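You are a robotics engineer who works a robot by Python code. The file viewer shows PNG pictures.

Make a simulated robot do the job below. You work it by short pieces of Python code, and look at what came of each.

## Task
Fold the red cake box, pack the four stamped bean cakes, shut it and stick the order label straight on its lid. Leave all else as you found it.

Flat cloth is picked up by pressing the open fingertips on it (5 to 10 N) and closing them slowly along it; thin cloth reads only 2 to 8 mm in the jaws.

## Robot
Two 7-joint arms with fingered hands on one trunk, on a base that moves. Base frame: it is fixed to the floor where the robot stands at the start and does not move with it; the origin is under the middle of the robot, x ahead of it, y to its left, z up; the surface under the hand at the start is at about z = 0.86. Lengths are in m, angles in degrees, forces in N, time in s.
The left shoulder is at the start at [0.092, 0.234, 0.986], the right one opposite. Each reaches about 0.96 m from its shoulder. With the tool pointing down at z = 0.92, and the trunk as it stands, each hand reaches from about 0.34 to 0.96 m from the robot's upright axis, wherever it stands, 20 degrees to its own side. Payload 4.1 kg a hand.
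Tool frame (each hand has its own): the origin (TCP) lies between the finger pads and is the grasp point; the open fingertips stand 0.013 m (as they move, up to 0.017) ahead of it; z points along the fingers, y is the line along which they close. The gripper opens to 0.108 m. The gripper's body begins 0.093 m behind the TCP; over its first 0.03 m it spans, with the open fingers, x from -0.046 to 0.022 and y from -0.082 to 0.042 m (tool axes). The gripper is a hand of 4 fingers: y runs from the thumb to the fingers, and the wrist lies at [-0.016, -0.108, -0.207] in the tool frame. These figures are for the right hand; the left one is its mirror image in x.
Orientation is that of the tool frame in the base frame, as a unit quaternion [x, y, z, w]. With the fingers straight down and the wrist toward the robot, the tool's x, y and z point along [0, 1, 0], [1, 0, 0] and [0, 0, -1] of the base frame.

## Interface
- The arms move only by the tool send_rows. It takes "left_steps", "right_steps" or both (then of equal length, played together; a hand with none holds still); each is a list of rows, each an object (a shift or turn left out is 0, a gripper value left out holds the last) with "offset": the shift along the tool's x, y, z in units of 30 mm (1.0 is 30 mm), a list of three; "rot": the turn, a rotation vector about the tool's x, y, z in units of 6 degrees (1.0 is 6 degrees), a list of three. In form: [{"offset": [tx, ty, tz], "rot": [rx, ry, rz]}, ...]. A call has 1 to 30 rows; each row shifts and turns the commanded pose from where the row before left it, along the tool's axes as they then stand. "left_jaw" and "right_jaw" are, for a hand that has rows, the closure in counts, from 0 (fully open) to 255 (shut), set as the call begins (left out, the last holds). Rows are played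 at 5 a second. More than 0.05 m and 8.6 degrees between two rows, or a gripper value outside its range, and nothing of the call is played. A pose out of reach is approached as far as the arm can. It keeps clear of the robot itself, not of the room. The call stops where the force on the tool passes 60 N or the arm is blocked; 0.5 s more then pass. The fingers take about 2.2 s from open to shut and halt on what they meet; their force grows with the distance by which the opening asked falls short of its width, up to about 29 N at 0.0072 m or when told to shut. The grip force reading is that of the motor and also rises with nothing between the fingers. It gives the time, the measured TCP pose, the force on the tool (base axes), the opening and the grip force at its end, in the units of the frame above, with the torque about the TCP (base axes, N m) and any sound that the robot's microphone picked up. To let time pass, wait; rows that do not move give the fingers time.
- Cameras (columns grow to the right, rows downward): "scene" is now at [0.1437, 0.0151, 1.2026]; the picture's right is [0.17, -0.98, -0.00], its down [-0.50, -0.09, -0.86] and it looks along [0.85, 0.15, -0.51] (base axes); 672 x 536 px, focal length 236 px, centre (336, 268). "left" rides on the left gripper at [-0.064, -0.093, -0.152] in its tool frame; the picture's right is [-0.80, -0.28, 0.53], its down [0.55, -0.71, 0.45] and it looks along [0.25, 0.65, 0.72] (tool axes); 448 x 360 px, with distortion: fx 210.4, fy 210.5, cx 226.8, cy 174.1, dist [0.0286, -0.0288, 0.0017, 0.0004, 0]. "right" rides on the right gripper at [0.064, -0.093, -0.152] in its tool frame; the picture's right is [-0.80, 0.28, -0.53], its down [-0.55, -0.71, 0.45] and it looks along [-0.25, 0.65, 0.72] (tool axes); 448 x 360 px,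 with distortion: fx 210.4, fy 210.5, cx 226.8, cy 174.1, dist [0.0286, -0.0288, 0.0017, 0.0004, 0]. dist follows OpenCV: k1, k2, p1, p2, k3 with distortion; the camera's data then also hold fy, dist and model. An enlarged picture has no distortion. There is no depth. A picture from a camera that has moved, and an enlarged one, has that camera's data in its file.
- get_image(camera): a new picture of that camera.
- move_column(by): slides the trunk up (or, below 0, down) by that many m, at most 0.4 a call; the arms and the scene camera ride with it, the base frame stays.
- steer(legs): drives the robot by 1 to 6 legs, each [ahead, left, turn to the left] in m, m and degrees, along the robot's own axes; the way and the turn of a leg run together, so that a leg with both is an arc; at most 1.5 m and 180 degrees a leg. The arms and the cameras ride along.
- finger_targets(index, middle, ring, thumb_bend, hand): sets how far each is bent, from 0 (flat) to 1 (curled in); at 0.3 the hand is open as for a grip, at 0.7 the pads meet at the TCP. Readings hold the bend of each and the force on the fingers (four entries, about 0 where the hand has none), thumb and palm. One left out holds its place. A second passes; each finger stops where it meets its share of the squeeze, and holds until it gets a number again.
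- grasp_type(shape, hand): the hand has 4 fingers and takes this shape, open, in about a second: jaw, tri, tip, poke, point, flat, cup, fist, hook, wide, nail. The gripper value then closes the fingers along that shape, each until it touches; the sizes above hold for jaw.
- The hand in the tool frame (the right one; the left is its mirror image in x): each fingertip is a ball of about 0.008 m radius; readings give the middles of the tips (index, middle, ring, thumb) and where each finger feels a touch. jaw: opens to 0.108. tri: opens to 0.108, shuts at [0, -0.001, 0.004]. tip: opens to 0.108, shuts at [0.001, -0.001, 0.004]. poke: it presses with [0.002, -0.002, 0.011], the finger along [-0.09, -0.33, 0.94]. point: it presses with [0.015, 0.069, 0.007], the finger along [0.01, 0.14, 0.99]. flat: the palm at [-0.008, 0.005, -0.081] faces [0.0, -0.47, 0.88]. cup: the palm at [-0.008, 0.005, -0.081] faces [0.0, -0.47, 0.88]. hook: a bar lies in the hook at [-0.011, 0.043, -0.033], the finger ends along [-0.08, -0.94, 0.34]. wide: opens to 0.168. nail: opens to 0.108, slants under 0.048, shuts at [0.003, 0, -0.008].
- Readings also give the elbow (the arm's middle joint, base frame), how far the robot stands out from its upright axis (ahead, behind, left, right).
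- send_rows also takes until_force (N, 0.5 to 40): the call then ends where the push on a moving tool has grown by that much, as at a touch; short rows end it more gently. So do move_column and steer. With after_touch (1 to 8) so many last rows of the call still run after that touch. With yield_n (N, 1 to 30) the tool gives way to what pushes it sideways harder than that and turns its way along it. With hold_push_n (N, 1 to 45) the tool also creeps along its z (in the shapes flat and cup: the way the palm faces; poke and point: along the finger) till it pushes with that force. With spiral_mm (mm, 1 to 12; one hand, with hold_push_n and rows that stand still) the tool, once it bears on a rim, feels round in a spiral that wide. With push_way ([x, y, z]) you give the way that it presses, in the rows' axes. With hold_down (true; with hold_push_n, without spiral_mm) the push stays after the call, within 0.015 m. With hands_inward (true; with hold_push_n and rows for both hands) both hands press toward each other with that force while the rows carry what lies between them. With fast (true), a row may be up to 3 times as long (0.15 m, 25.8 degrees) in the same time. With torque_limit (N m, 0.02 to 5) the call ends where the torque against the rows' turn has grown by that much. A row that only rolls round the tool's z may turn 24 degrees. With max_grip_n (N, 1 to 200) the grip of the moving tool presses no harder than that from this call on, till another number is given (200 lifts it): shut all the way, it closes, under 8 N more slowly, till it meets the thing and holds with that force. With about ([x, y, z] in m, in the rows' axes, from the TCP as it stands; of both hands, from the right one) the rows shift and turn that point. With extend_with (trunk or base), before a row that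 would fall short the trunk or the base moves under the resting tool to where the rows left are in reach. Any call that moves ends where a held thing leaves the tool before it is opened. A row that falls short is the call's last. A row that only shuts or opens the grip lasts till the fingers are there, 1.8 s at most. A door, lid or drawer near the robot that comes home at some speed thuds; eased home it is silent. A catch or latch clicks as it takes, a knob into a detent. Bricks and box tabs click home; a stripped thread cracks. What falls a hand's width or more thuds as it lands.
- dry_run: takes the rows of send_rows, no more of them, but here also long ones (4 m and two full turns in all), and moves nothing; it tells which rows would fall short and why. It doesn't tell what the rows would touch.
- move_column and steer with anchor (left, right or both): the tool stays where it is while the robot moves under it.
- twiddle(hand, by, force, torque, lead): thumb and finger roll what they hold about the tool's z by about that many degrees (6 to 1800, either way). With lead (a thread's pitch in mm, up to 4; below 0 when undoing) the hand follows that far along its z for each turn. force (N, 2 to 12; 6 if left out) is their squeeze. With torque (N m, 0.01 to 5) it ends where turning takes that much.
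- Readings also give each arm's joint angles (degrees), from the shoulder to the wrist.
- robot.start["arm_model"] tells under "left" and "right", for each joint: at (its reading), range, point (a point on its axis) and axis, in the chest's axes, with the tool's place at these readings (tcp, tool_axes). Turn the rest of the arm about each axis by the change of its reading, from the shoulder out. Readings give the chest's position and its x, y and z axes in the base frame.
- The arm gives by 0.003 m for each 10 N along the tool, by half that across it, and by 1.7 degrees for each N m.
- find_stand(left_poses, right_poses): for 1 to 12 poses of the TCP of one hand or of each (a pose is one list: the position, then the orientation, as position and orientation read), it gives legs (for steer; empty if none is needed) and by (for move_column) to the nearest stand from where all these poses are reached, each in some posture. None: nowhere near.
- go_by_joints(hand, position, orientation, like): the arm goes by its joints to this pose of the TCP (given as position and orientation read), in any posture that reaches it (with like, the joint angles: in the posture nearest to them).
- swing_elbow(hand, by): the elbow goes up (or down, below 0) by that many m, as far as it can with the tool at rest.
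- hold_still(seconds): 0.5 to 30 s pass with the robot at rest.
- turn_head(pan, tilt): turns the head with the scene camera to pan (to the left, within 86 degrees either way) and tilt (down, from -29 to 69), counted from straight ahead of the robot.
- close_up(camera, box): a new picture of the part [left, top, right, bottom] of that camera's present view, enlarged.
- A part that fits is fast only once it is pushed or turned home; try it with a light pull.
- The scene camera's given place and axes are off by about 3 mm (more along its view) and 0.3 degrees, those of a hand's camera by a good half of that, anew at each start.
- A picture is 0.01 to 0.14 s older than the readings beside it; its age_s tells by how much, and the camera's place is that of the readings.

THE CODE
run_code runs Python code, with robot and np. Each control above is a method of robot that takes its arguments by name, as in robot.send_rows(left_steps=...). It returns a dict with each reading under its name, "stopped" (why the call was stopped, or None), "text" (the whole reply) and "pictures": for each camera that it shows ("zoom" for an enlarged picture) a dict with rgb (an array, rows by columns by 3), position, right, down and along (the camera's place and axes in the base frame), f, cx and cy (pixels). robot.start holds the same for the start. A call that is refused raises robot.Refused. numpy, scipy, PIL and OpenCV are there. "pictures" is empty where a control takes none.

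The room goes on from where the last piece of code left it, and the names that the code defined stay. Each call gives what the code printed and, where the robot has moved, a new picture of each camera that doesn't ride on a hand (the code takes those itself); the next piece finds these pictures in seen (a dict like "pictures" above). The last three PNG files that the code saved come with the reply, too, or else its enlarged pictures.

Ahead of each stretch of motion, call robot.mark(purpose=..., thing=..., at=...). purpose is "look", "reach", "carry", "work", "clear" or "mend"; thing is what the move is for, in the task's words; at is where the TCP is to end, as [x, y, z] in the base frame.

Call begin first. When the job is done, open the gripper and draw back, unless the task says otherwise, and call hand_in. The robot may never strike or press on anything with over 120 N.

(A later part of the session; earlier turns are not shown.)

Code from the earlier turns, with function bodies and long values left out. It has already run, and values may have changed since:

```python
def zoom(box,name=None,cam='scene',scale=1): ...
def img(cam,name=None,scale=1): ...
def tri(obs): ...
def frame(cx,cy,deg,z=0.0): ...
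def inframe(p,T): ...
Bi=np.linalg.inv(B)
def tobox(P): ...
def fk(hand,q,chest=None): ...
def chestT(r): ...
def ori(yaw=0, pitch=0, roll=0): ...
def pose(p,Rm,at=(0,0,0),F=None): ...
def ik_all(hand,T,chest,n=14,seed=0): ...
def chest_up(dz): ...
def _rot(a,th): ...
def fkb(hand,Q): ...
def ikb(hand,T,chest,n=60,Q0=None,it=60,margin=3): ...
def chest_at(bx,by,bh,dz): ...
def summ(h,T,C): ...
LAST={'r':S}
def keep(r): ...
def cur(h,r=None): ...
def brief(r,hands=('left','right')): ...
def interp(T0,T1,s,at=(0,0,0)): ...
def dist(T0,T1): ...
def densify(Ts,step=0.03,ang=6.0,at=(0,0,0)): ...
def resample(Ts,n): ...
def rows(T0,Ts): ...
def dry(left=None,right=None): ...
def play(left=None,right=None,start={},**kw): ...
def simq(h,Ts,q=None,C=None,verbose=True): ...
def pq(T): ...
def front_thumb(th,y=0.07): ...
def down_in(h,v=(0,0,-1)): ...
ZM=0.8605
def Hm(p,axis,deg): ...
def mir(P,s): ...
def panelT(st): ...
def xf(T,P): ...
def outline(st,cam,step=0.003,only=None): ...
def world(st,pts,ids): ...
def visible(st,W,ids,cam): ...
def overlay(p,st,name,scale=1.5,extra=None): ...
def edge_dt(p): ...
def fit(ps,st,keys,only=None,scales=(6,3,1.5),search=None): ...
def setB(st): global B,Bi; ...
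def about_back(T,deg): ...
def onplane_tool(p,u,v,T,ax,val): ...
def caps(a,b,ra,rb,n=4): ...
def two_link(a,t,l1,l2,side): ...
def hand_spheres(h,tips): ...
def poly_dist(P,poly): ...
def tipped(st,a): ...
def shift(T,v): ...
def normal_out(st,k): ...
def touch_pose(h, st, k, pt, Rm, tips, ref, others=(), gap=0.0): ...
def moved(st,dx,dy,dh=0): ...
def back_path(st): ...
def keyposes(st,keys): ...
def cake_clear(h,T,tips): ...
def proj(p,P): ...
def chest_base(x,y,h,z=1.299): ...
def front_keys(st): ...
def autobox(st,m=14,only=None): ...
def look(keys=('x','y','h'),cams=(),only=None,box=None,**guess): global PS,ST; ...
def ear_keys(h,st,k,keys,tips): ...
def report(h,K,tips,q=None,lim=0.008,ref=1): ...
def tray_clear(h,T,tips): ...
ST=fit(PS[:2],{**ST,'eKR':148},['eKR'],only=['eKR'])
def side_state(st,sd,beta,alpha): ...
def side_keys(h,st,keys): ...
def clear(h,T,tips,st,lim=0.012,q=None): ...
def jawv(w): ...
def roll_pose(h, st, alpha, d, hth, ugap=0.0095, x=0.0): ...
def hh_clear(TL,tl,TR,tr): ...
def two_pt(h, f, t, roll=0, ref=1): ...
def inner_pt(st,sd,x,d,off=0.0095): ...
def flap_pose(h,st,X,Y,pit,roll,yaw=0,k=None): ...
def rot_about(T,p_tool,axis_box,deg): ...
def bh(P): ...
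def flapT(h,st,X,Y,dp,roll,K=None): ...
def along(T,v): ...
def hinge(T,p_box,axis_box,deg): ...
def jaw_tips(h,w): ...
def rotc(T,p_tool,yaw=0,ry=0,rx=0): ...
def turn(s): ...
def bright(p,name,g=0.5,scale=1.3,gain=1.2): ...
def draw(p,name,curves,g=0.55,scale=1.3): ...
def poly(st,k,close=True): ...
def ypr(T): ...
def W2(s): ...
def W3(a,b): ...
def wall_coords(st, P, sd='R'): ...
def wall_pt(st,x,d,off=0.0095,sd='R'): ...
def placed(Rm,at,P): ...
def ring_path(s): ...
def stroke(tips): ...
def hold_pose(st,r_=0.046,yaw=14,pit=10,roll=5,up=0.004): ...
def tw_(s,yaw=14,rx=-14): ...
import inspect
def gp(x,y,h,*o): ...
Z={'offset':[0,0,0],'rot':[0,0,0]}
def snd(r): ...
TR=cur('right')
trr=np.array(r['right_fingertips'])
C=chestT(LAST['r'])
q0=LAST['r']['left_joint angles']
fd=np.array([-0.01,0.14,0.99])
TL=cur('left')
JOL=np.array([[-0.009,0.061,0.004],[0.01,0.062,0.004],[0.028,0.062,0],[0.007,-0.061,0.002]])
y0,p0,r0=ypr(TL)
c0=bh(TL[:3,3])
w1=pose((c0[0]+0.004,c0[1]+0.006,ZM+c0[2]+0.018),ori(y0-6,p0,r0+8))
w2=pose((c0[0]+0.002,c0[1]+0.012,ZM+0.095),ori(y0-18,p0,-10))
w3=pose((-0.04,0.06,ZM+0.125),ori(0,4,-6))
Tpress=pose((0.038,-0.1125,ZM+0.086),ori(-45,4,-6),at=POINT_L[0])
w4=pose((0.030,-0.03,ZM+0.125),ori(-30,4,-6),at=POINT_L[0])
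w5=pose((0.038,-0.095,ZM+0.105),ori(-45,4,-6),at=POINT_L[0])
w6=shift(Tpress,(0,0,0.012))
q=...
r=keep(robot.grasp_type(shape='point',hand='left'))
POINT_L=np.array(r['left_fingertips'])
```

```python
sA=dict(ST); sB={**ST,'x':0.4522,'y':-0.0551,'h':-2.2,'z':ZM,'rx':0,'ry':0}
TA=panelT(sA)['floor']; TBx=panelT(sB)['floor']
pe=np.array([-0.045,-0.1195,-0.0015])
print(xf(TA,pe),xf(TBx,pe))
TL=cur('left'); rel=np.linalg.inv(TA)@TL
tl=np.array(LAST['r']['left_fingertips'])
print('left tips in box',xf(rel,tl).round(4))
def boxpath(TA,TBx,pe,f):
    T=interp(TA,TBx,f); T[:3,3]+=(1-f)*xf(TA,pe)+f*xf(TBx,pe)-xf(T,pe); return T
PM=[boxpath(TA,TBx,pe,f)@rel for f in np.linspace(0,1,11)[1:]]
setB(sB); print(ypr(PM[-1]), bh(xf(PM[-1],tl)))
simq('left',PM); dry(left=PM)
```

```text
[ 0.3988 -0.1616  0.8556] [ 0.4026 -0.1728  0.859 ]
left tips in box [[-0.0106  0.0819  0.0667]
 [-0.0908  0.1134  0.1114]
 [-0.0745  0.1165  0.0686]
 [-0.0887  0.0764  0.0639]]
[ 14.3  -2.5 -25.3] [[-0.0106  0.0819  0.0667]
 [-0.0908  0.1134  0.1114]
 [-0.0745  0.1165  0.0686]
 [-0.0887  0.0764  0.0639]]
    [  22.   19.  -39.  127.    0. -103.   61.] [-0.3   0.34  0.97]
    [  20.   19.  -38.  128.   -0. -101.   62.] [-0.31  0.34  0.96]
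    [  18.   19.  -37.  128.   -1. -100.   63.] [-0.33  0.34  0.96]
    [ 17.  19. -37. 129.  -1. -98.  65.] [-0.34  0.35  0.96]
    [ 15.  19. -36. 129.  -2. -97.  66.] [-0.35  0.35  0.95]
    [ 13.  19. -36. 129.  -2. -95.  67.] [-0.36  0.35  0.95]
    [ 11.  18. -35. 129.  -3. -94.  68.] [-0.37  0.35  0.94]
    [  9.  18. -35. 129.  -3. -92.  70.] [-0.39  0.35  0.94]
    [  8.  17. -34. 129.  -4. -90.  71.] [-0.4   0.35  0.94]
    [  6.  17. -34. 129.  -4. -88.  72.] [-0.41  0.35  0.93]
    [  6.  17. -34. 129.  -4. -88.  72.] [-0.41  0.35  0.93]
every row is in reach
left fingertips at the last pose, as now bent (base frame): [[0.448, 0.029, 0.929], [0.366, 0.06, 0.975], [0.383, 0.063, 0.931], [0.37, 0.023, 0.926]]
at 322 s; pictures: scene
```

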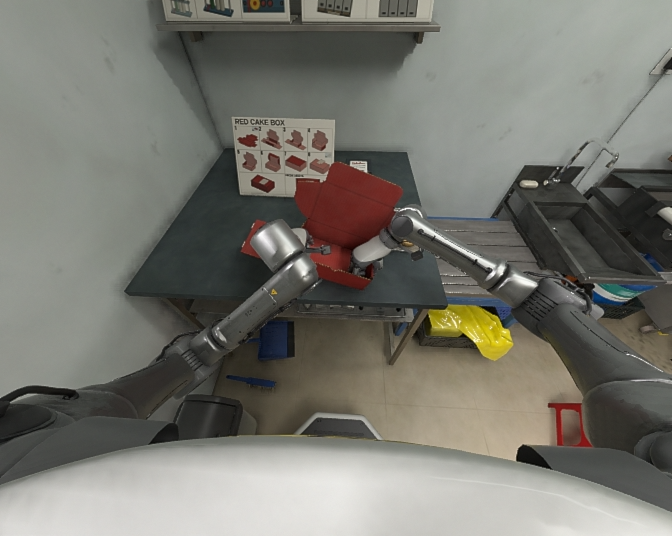

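```python
robot.mark(purpose='mend',thing='red cake box: lay it flat again',at=PM[-1][:3,3].tolist())
TR=cur('right')
r=play(left=PM+[PM[-1]],right=[TR],max_grip_n=8); brief(r); print(snd(r), r['right_bend'], r['left_bend'])
ST=dict(sB)
look(keys=('x','y','h','z','rx','ry'),cams=('left','right'))
look(keys=('x','y','h','z','rx','ry','F','K','lid','oR','eKL'),cams=('left','right'))
```

```text
t 324.4 stopped: None
left tcp(box) [-0.0786  0.0738  0.9244] F(box) [-6.7 -9.8 -1.6] w 0.0 ff [0.0, 3.9, 74.7, 0.0, 51.9, 0.1] q [  6.  18. -35. 130.  -3. -87.  72.] elb [-0.41  0.36  0.93]
   tips(box) [[-0.0136, 0.0716, 0.9256], [-0.0902, 0.1072, 0.9767], [-0.0732, 0.1166, 0.9388], [-0.0872, 0.0728, 0.9325]]
right tcp(box) [-0.0507 -0.1011  0.8898] F(box) [5.8 8.  3.1] w 0.0233 ff [0.1, 4.4, 10.8, 0.0, 6.8, 0.0] q [ 45.  34. -49.  98.  84. -73. -50.] elb [-0.31 -0.4   1.09]
   tips(box) [[-0.0619, -0.0858, 0.8859], [-0.0415, -0.1004, 0.8989], [-0.0245, -0.1022, 0.9008], [-0.047, -0.1218, 0.8874]]
   > left_touch: [-, [0.0155, 0.0021, -0.0334], [0.0336, 0.0059, -0.0272], [-0.0038, -0.0055, -0.0069]]
   > right_touch: [-, [-0.0063, -0.0059, -0.0028], [-0.0249, -0.0089, -0.0079], [-0.0024, -0.0149, 0.0025]]
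   > left joints allow a turn about the tool's z of: [100.0, -40.0]
   > right joints allow a turn about the tool's z of: [160.0, -150.0]
[] [0.64, 0.75, 0.75, 0.57] [0.28, 1.0, 0.76, 0.59]
fit {'x': 0.4501, 'y': -0.0512, 'h': -1.6, 'z': 0.8657, 'rx': 2.9, 'ry': -0.1} inl 0.54
fit {'x': 0.4502, 'y': -0.0509, 'h': -1.7, 'z': 0.8646, 'rx': 3.0, 'ry': -1.1, 'F': 91.3, 'K': 84.5, 'lid': 5.9, 'oR': 88.9, 'eKL': 77.9} inl 0.53
at 324 s; pictures: scene, a.png, b.png, c.png
```

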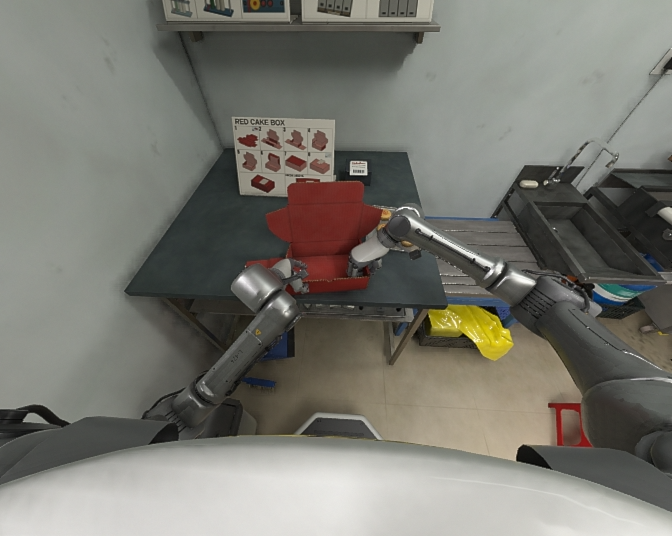

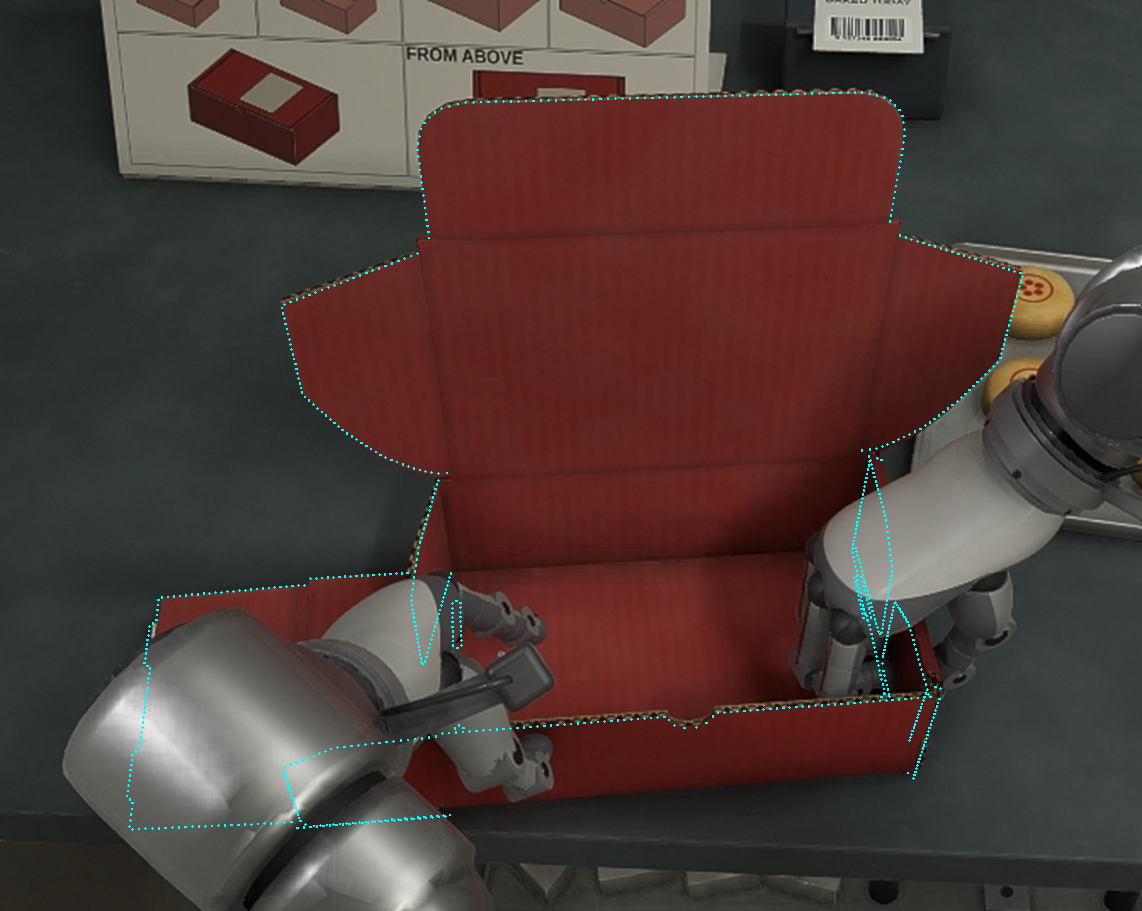

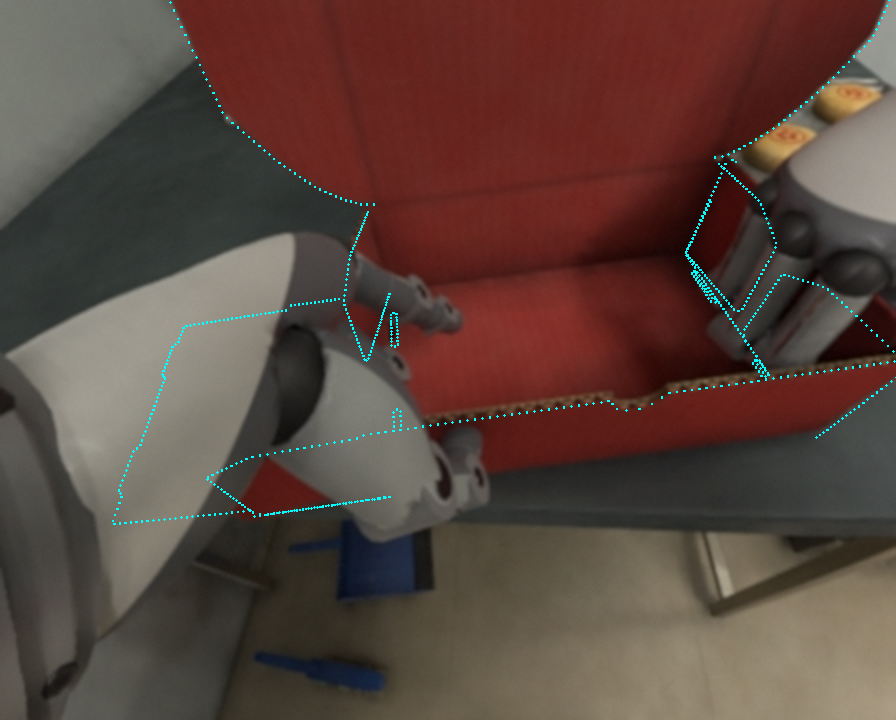

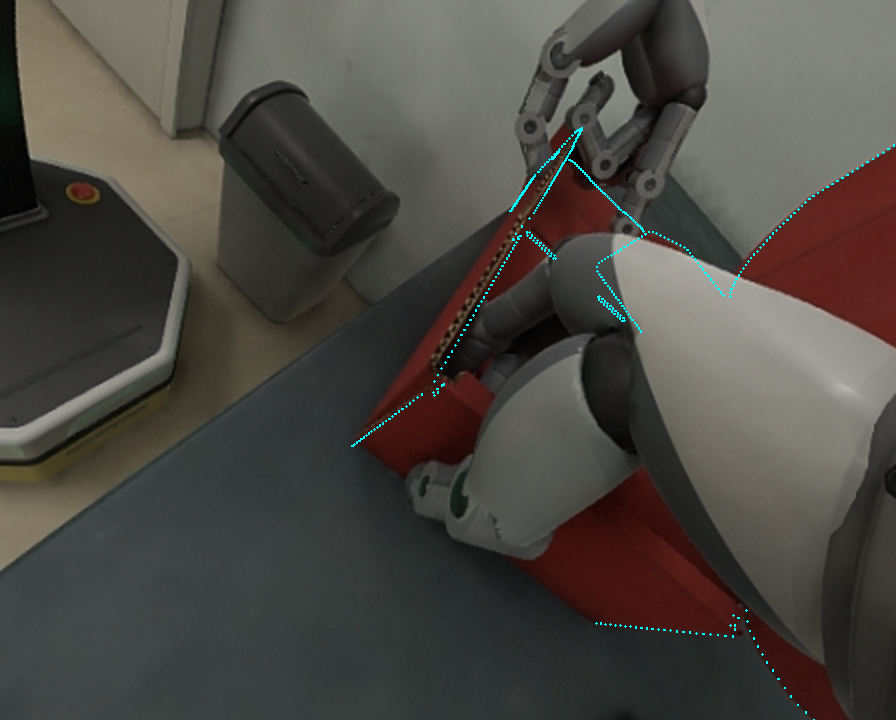

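```python
robot.mark(purpose='clear',thing='red cake box: let go of the front wall',at=shift(cur('left'),(0,0,0.05))[:3,3].tolist())
r=keep(robot.finger_targets(index=0.28,middle=1.0,ring=0.52,thumb_bend=0.4,hand='left')); brief(r); print(snd(r), r['right_bend'], r['left_bend'])
ST.update(z=ZM,rx=0,ry=0)
look(keys=('x','y','h','z','rx','ry','F','K','lid','oR','eKL'),cams=('left','right'),F=88)
```

```text
t 325.6 stopped: None
left tcp(box) [-0.0728  0.0746  0.9255] F(box) [ 0.1 -1.7  0. ] w 0.091 ff [0.0, 0.1, 1.7, 0.1, 0.0, 0.1] q [  6.  17. -35. 130.  -7. -89.  74.] elb [-0.4   0.35  0.93]
   tips(box) [[-0.0071, 0.0819, 0.9245], [-0.0864, 0.107, 0.9779], [-0.0611, 0.1146, 0.932], [-0.112, 0.0672, 0.9239]]
right tcp(box) [-0.0525 -0.1072  0.8879] F(box) [-0.1  2.4  0.1] w 0.0229 ff [0.0, 3.0, 7.0, 0.0, 8.9, 0.1] q [ 45.  34. -49.  98.  84. -73. -50.] elb [-0.32 -0.41  1.09]
   tips(box) [[-0.0636, -0.0917, 0.8841], [-0.0433, -0.1067, 0.897], [-0.0253, -0.1094, 0.8981], [-0.0493, -0.128, 0.8855]]
   > left_mean force: [-1.07, -4.93, -0.4]
   > left_touch: [-, -, [0.0319, 0.0151, -0.0185], -]
   > right_mean force: [1.26, 5.13, 0.78]
   > right_touch: [-, [-0.0058, -0.0056, -0.0033], [-0.0263, -0.0098, -0.0096], [-0.0019, -0.0149, 0.0021]]
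[] [0.64, 0.75, 0.75, 0.57] [0.28, 1.0, 0.71, 0.47]
fit {'x': 0.4543, 'y': -0.0567, 'h': -5.2, 'z': 0.8613, 'rx': 1.5, 'ry': -1.6, 'F': 90.1, 'K': 84.8, 'lid': 6.2, 'oR': 88.8, 'eKL': 79.2} inl 0.54
at 326 s; pictures: scene, a.png, b.png, c.png
```

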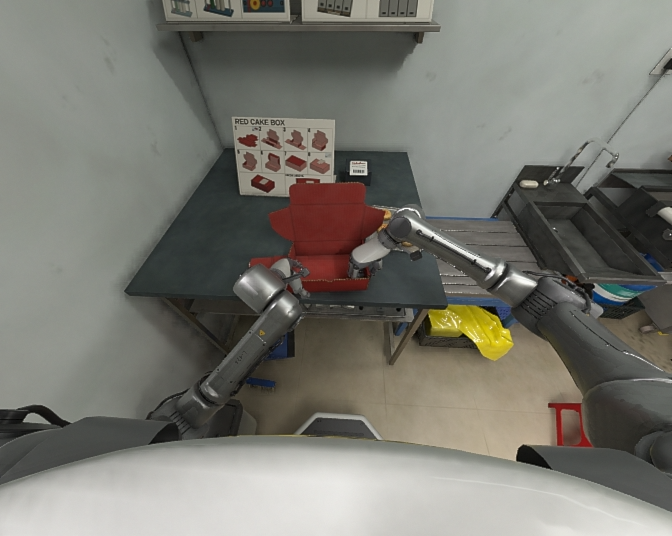

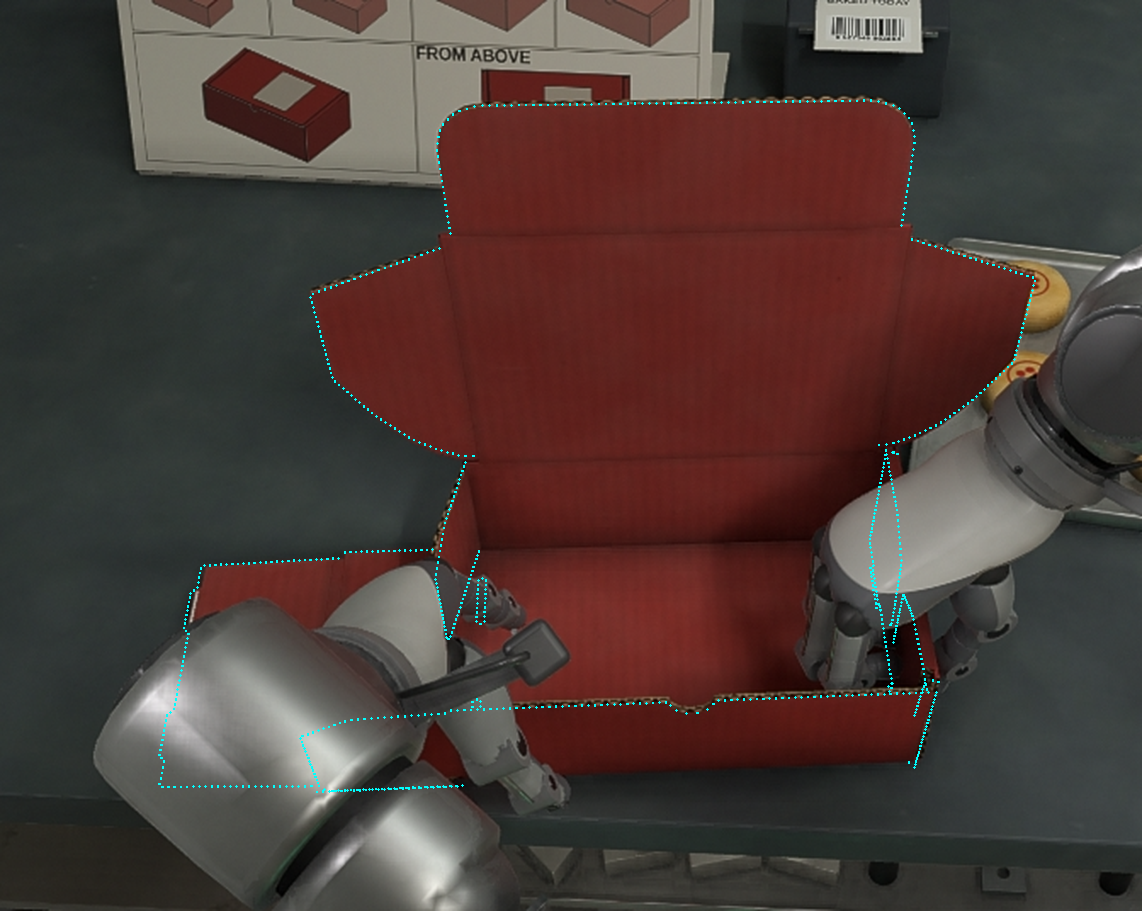

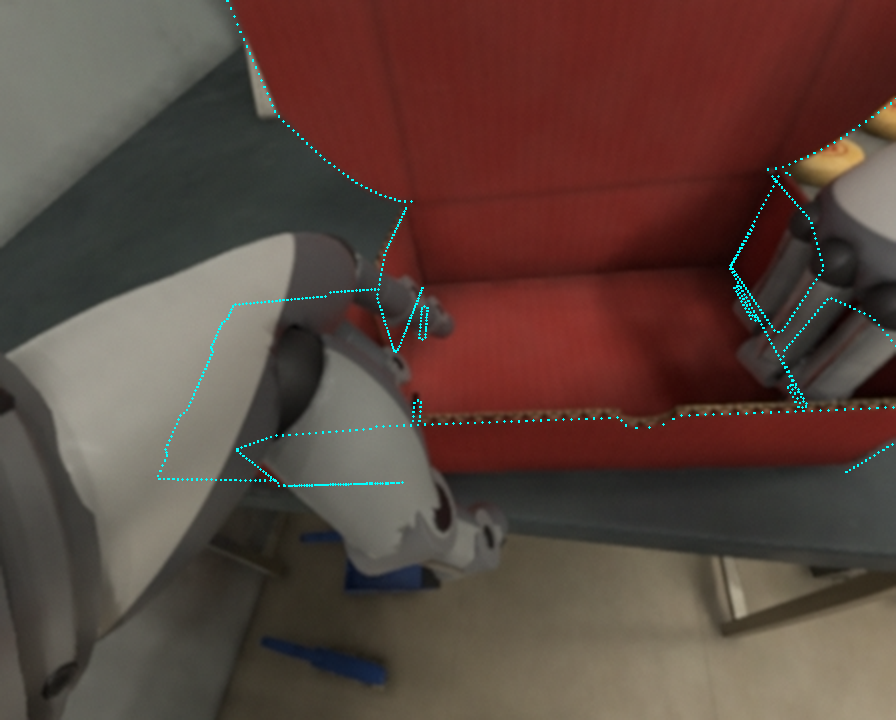

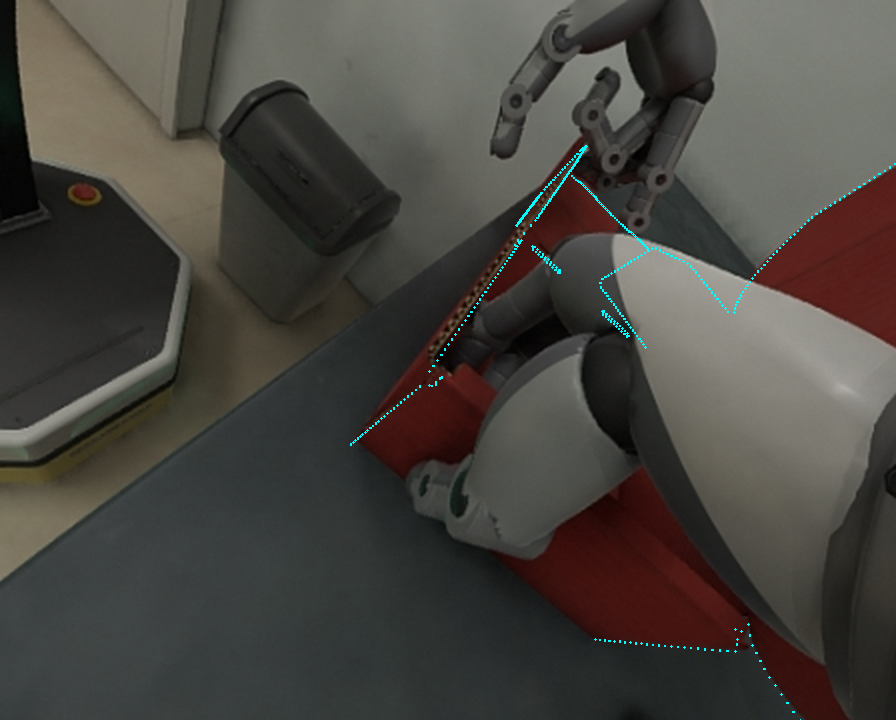

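```python
robot.mark(purpose='work',thing='red cake box: hold the right wall down',at=shift(cur('right'),(0,0,-0.012))[:3,3].tolist())
r=keep(robot.send_rows(right_steps=[Z]*10,hold_push_n=14,hold_down=True)); brief(r); print(snd(r), r['right_bend'])
ST.update(z=ZM,rx=0,ry=0)
look(keys=('x','y','h','F','K','lid','oR','eKL'),cams=('left','right'),F=88)
```

```text
t 328.1 stopped: None
left tcp(box) [-0.0819  0.0769  0.9254] F(box) [1.1 0.9 0.5] w 0.0978 ff [0.0, 0.0, 1.6, 0.0, 0.1, 0.1] q [  6.  17. -35. 129.  -7. -89.  74.] elb [-0.43  0.33  0.93]
   tips(box) [[-0.0167, 0.0883, 0.9245], [-0.0976, 0.1084, 0.9778], [-0.0721, 0.1119, 0.9228], [-0.1294, 0.0649, 0.9219]]
right tcp(box) [-0.0492 -0.1051  0.8789] F(box) [ 0.9 -0.5 10. ] w 0.0228 ff [0.1, 3.2, 5.6, 0.0, 9.1, 0.1] q [ 44.  34. -50.  97.  83. -72. -51.] elb [-0.3  -0.42  1.09]
   tips(box) [[-0.0613, -0.0918, 0.8749], [-0.0377, -0.1028, 0.8888], [-0.0225, -0.1052, 0.8896], [-0.0444, -0.1261, 0.8778]]
   > left_mean force: [1.02, 0.13, 0.21]
   > left_touch: [-, -, [0.0302, 0.014, -0.0108], -]
   > right_mean force: [-1.01, -0.07, 9.74]
   > right_touch: [-, [-0.007, -0.0064, -0.0051], [-0.025, -0.0086, -0.0092], [-0.0022, -0.0149, 0.0018]]
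   > right joints allow a turn about the tool's z of: [160.0, -150.0]
[] [0.64, 0.75, 0.75, 0.56]
fit {'x': 0.4553, 'y': -0.0577, 'h': -5.5, 'F': 86.2, 'K': 86.3, 'lid': 6.8, 'oR': 88.9, 'eKL': 78.8} inl 0.53
at 328 s; pictures: scene, a.png, b.png, c.png
```

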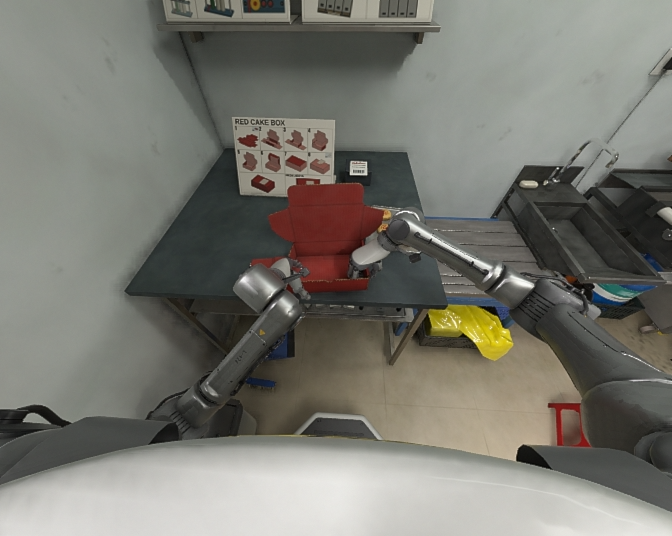

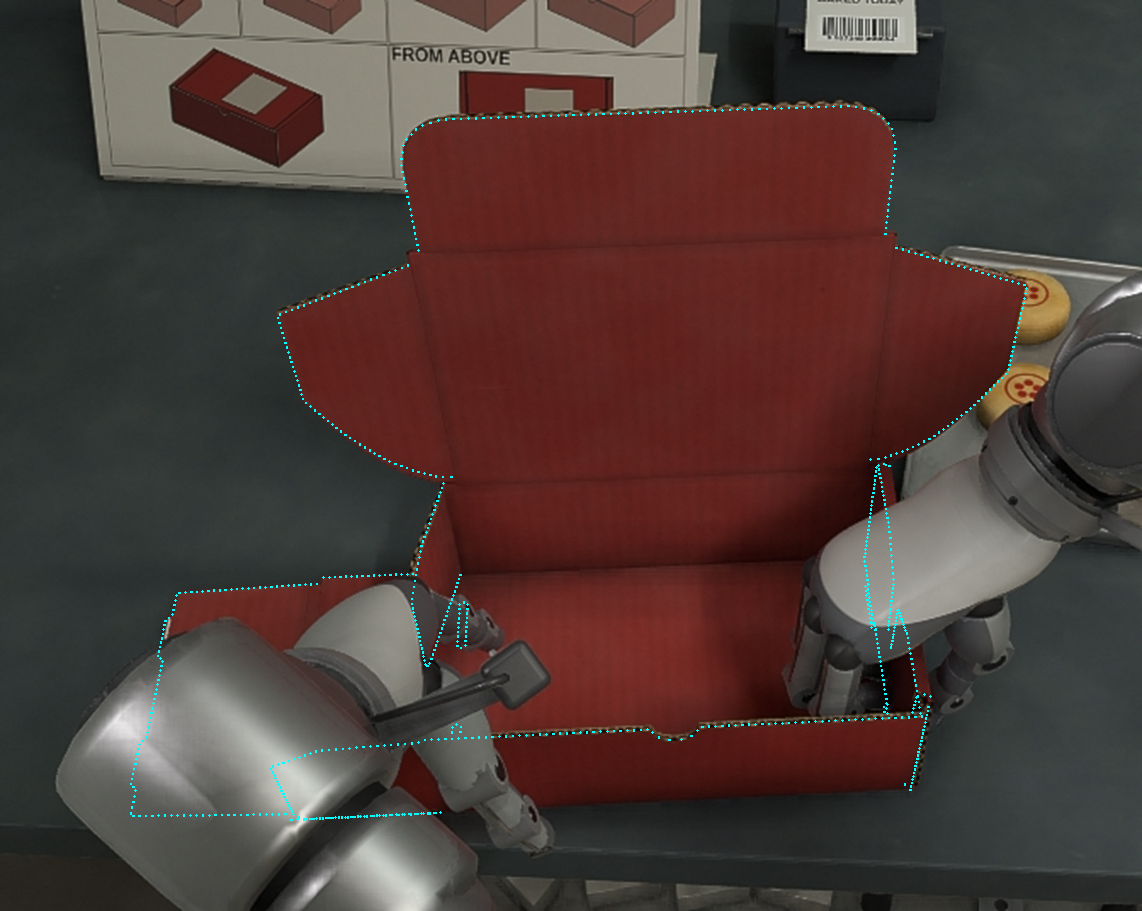

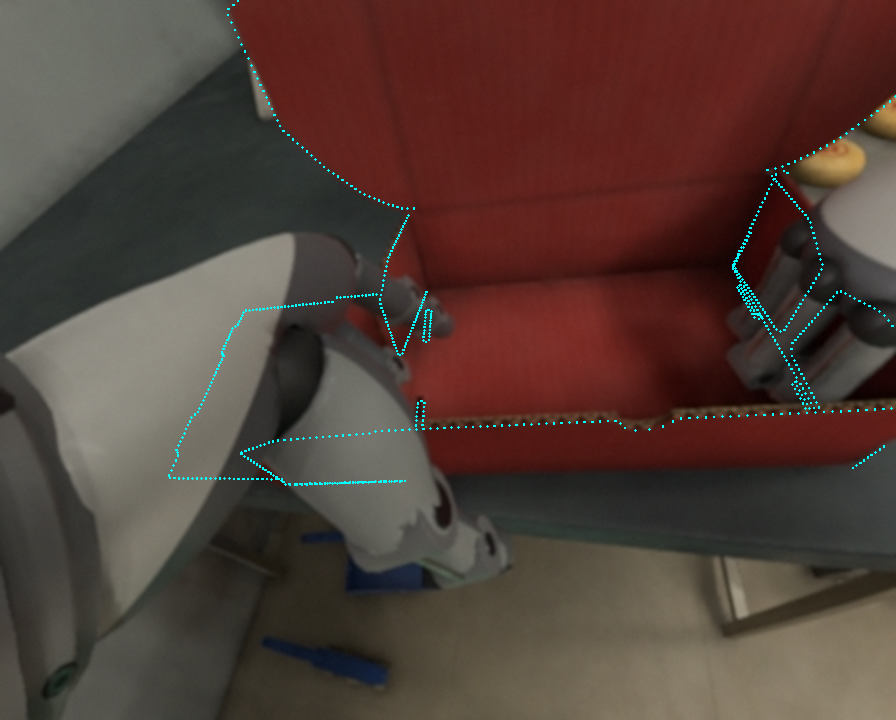

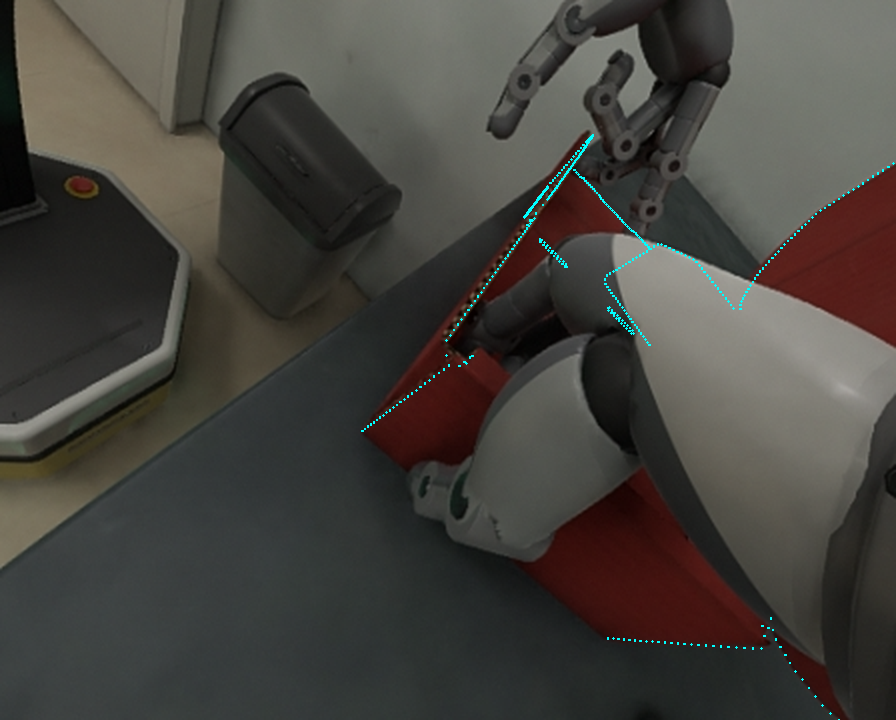

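```python
TL=cur('left'); y0,p0,r0=ypr(TL); c0=bh(TL[:3,3]); print(ypr(TL),c0)
w1=shift(TL,(0.006,0.003,0.025))
w3=pose((-0.045,0.06,ZM+0.125),ori(0,4,-8))
robot.mark(purpose='reach',thing='red cake box: top of the right side wall',at=w6[:3,3].tolist())
r=play(left=densify([TL,w1],step=0.007)+densify([w1,w3],step=0.015,ang=6)); brief(r)
look(keys=('x','y','h','F','K','lid','oR','eKL'),cams=('left',))
```

```text
[ 18.9  -1.7 -25. ] [-0.0835  0.0773  0.0649]
t 330.4 stopped: None
left tcp(box) [-0.0444  0.0588  0.9858] F(box) [-0.4  0.2  0.2] w 0.0989 ff [0.0, 0.1, 0.0, 0.0, 0.1, 0.1] q [  24.   21.  -39.  128.    2. -101.   60.] elb [-0.32  0.33  0.98]
   tips(box) [[0.0211, 0.0505, 0.9886], [-0.0555, 0.0769, 1.0452], [-0.0178, 0.087, 0.9866], [-0.0929, 0.0627, 0.9787]]
right tcp(box) [-0.0497 -0.1046  0.8749] F(box) [ 0.6 -0.8 11.7] w 0.0226 ff [3.3, 3.4, 4.1, 0.0, 8.4, 0.0] q [ 44.  34. -50.  97.  83. -72. -51.] elb [-0.29 -0.42  1.09]
   tips(box) [[-0.0612, -0.0898, 0.8708], [-0.0382, -0.1023, 0.8847], [-0.0229, -0.1046, 0.8855], [-0.0448, -0.1256, 0.8737]]
   > right_touch: [[0.0122, 0.0158, 0.0116], [-0.0069, -0.0062, -0.0041], [-0.0248, -0.0088, -0.0102], [-0.0016, -0.0149, 0.0018]]
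   > left joints allow a turn about the tool's z of: [270.0, -30.0]
fit {'x': 0.4554, 'y': -0.0576, 'h': -5.8, 'F': 86.0, 'K': 84.4, 'lid': 9.1, 'oR': 87.2, 'eKL': 100.5} inl 0.47
at 330 s; pictures: scene, a.png, b.png
```

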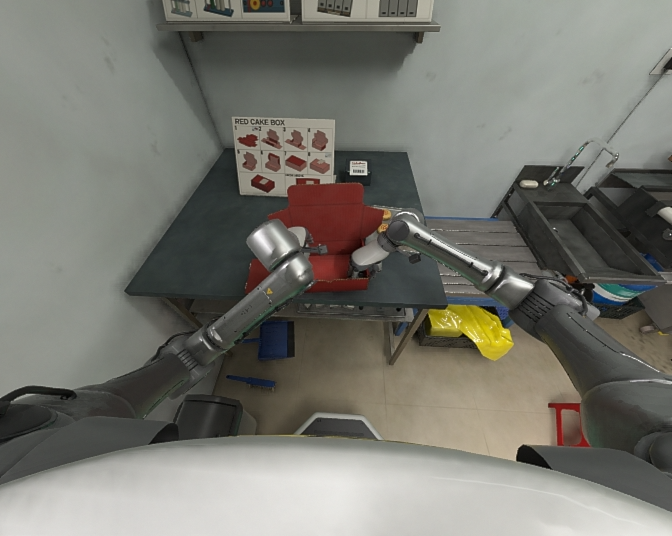

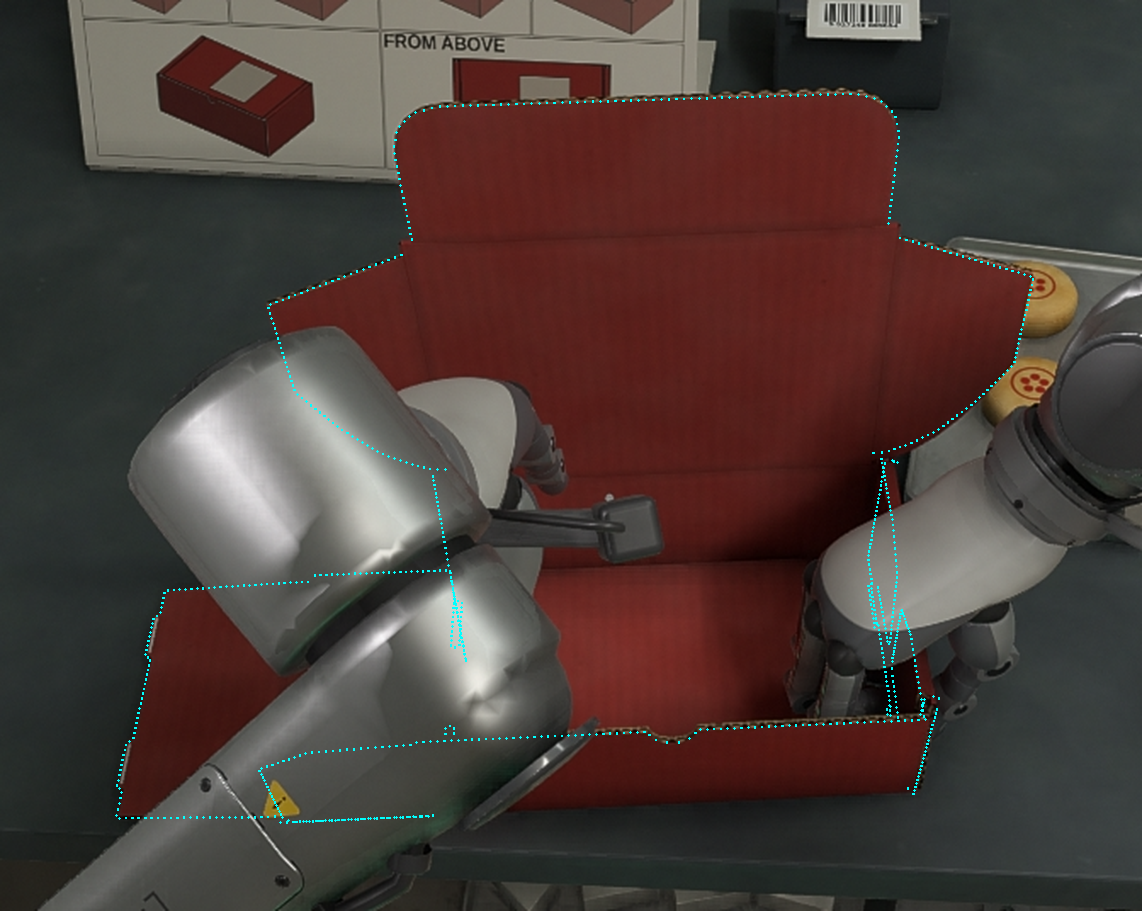

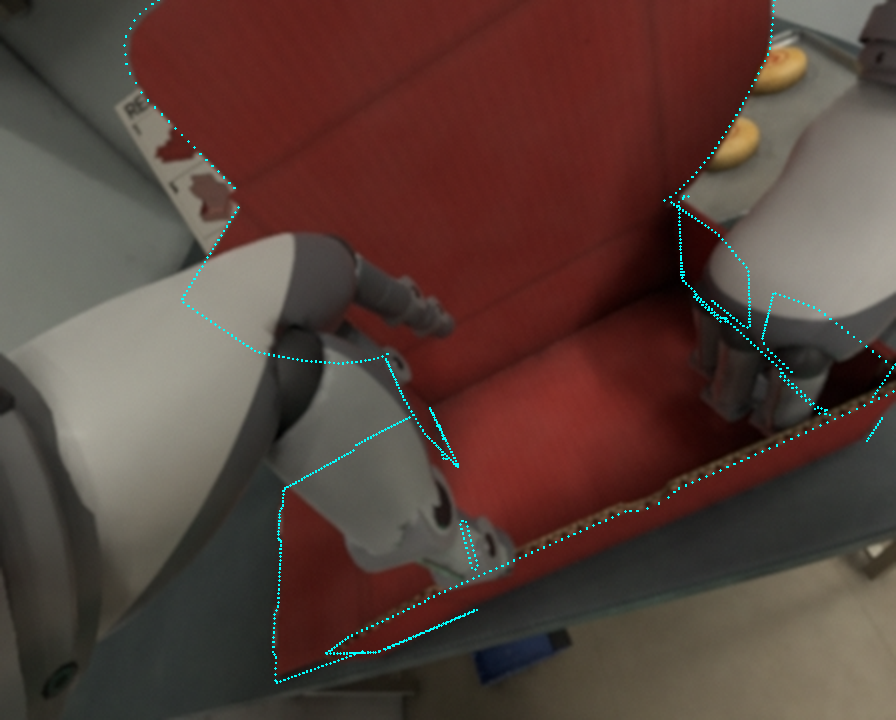

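```python
r=keep(robot.grasp_type(shape='point',hand='left')); brief(r); print(r['left_fingertips'], snd(r))
POINT_L=np.array(r['left_fingertips'])
ST.update(eKL=78,oR=89.5)
TR=cur('right'); trr=np.array(r['right_fingertips'])
print('touch', [bh(xf(TR,np.array(t))) for t in r['right_touch'] if not isinstance(t,str) and t is not None], ypr(TR))
res=[]
for yaw in (-60,-52,-45,-38,-30):
    for pit in (0,5,10,15):
      for ro in (-14,-8,-2):
        for x in (0.03,0.036,0.042):
            tp=POINT_L
            T=pose((x,-0.1125,ZM+0.086),ori(yaw,pit,ro),at=tp[0])
            hc=hh_clear(T,tp,TR,trr)
            cl=[c for c in clear('left',T,tp,ST,0.03) if not(c[2].startswith('index') and c[1] in('sR','iR','oR','eKR','eFR'))]
            m=min(hc[0]*1000, cl[0][0] if cl else 30)
            d=Bi[:3,:3]@T[:3,:3]@fd; ang=np.degrees(np.arccos(-d[2]))
            if m>=9: res.append((round(ang),m,yaw,pit,ro,x,d.round(2).tolist(),hc,cl[:2]))
res.sort(key=lambda a:a[0]-a[1])
for a in res[:10]: print(a)
```

```text
t 331.4 stopped: None
left tcp(box) [-0.0451  0.0587  0.9859] F(box) [-0.6  0.1 -0.6] w 0.0 ff [0.1, 0.0, 0.1, 0.0, 0.0, 0.0] q [  24.   21.  -39.  128.    2. -101.   60.] elb [-0.32  0.33  0.98]
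   tips(box) [[0.0193, 0.0442, 0.9892], [-0.0563, 0.0769, 1.0452], [-0.0616, 0.0951, 1.0479], [-0.0146, 0.0535, 1.0155]]
right tcp(box) [-0.0492 -0.1047  0.8748] F(box) [-0.2 -1.4 13. ] w 0.0226 ff [4.4, 3.2, 4.0, 0.0, 8.5, 0.1] q [ 44.  34. -50.  97.  84. -72. -51.] elb [-0.29 -0.42  1.09]
   tips(box) [[-0.0608, -0.09, 0.8707], [-0.0378, -0.1024, 0.8846], [-0.0225, -0.1046, 0.8854], [-0.0442, -0.1257, 0.8736]]
   > right_touch: [[0.0121, 0.0167, 0.0118], [-0.0069, -0.006, -0.0042], [-0.0245, -0.009, -0.0111], [-0.0028, -0.0146, 0.0013]]
[[-0.0151, 0.0642, 0.0034], [0.0094, -0.0068, -0.062], [0.027, -0.0117, -0.0677], [-0.0096, 0.0324, -0.0263]] []
touch [array([-0.0639, -0.0902,  0.0025]), array([-0.0414, -0.1095,  0.0185]), array([-0.0236, -0.1095,  0.0256]), array([-0.0439, -0.1186,  0.0129])] [99.9  0.5 -0.7]
(8, 9.0, -52, 0, -2, 0.036, [0.05, -0.14, -0.99], (0.009, 'thumb', 'palm'), [(9, 'lid', 'ring')])
(13, 10.0, -60, 5, -2, 0.03, [0.07, -0.22, -0.97], (0.01, 'thumb', 'palm'), [(11, 'lid', 'palm')])
(18, 11.0, -52, 10, -2, 0.042, [0.16, -0.27, -0.95], (0.011, 'thumb', 'palm'), [])
(18, 10, -60, 10, -2, 0.036, [0.12, -0.29, -0.95], (0.014, 'thumb', 'palm'), [(10, 'lid', 'palm')])
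(18, 9.0, -60, 10, -2, 0.03, [0.12, -0.29, -0.95], (0.009, 'thumb', 'palm'), [])
(23, 14.0, -60, 15, -2, 0.036, [0.16, -0.36, -0.92], (0.014, 'thumb', 'palm'), [])
(20, 9, -60, 10, -8, 0.03, [0.03, -0.34, -0.94], (0.012, 'thumb', 'palm'), [(9, 'lid', 'palm')])
(25, 12.0, -52, 15, -8, 0.042, [0.13, -0.39, -0.91], (0.012, 'thumb', 'palm'), [])
(23, 10.0, -52, 15, -2, 0.042, [0.21, -0.33, -0.92], (0.01, 'thumb', 'palm'), [])
(25, 11.0, -60, 15, -8, 0.03, [0.08, -0.41, -0.91], (0.011, 'thumb', 'palm'), [])
at 331 s; pictures: scene
```

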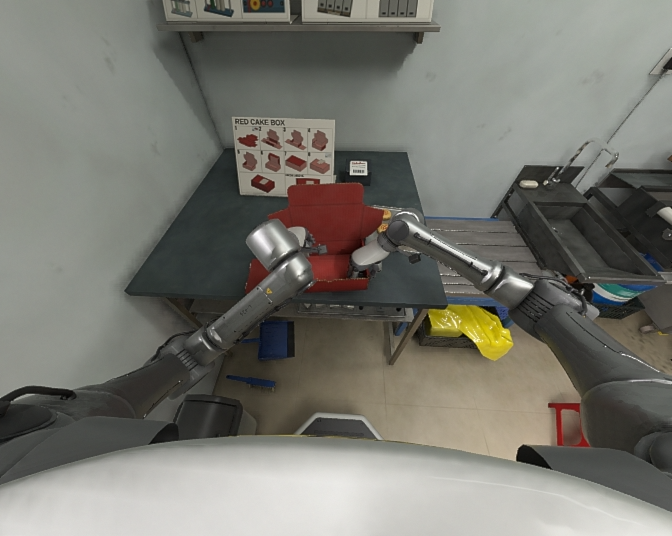

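```python
O=(-54,9,-2)
Tpress=pose((0.040,-0.1125,ZM+0.086),ori(*O),at=POINT_L[0])
w4=pose((0.030,-0.02,ZM+0.122),ori(-34,7,-4),at=POINT_L[0])
w5=pose((0.039,-0.075,ZM+0.105),ori(*O),at=POINT_L[0])
w6=shift(Tpress,(0,0,0.010))
TL=cur('left'); PA=densify([TL,w4,w5],step=0.025,ang=7); PB_=densify([w5,w6],step=0.006)
q=LAST['r']['left_joint angles']; C=chestT(LAST['r'])
for T in PA[1::2]+PB_[1::2]+[Tpress,shift(Tpress,(0,0,-0.006))]:
    Q,el=ikb('left',T,C,Q0=[q]); q=Q[0] if len(Q) else q
    print(Q.round().tolist(), [c for c in clear('left',T,POINT_L,ST,0.013,q=q)][:3], hh_clear(T,POINT_L,TR,trr))
r=play(left=PA)
r=play(left=PB_,until_force=5); brief(r)
print(bh(xf(cur('left'),np.array(r['left_fingertips'][0]))))
zl=img('left'); bright(zl,'zl.png',scale=2.2)
zs=zoom([320,225,400,295],'z.png',scale=1.5)
```

```text
[[25.0, 25.0, -39.0, 126.0, 11.0, -91.0, 51.0]] [] (0.083, 'index tip', 'ring')
[[27.0, 29.0, -39.0, 124.0, 20.0, -82.0, 41.0]] [] (0.064, 'index tip', 'ring')
[[31.0, 31.0, -40.0, 119.0, 30.0, -73.0, 29.0]] [] (0.044, 'index tip', 'palm')
[[35.0, 32.0, -43.0, 112.0, 41.0, -64.0, 16.0]] [(12, 'lid', 'ring'), (13, 'lid', 'palm')] (0.033, 'index', 'palm')
[[36.0, 30.0, -43.0, 111.0, 40.0, -64.0, 16.0]] [(12, 'lid', 'ring'), (13, 'lid', 'palm')] (0.03, 'index', 'palm')
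[[36.0, 29.0, -44.0, 109.0, 39.0, -64.0, 17.0]] [(12, 'lid', 'ring'), (13, 'lid', 'palm')] (0.023, 'thumb', 'palm')
[[37.0, 28.0, -45.0, 108.0, 38.0, -64.0, 17.0]] [(11, 'lid', 'ring'), (12, 'iR', 'index tip'), (12, 'sR', 'index tip')] (0.017, 'thumb', 'palm')
[[36.0, 27.0, -45.0, 107.0, 37.0, -63.0, 17.0]] [(-1, 'iR', 'index tip'), (-1, 'sR', 'index tip'), (4, 'eKR', 'index tip')] (0.011, 'thumb', 'palm')
[[36.0, 27.0, -46.0, 106.0, 36.0, -62.0, 16.0]] [(-7, 'iR', 'index tip'), (-7, 'sR', 'index tip'), (-2, 'eKR', 'index tip')] (0.011, 'thumb', 'palm')
t 335.4 stopped: None
left tcp(box) [ 0.015  -0.0527  0.9484] F(box) [-0.6  0.6  0.2] w 0.0 ff [0.0, 0.0, 0.0, 0.0, 0.1, 0.0] q [ 36.  27. -45. 109.  36. -64.  17.] elb [-0.24  0.34  1.04]
   tips(box) [[0.0403, -0.1133, 0.9557], [0.0146, -0.0326, 1.0082], [0.0268, -0.0191, 1.0126], [0.0234, -0.0816, 0.9821]]
right tcp(box) [-0.0492 -0.1047  0.8747] F(box) [-1.7 -0.8 13.8] w 0.0226 ff [5.1, 3.1, 3.9, 0.0, 8.4, 0.0] q [ 44.  34. -50.  97.  84. -72. -51.] elb [-0.29 -0.42  1.09]
   tips(box) [[-0.0612, -0.0901, 0.8716], [-0.0378, -0.1024, 0.8845], [-0.0225, -0.1046, 0.8853], [-0.0442, -0.1257, 0.8735]]
   > right_touch: [[0.0114, 0.016, 0.0114], [-0.0068, -0.0053, -0.0051], [-0.0254, -0.0093, -0.0102], [-0.0023, -0.0158, 0.0009]]
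   > left joints allow a turn about the tool's z of: [200.0, -80.0]
[ 0.0403 -0.1133  0.0952]
at 335 s; pictures: scene, zl.png, z.png
```

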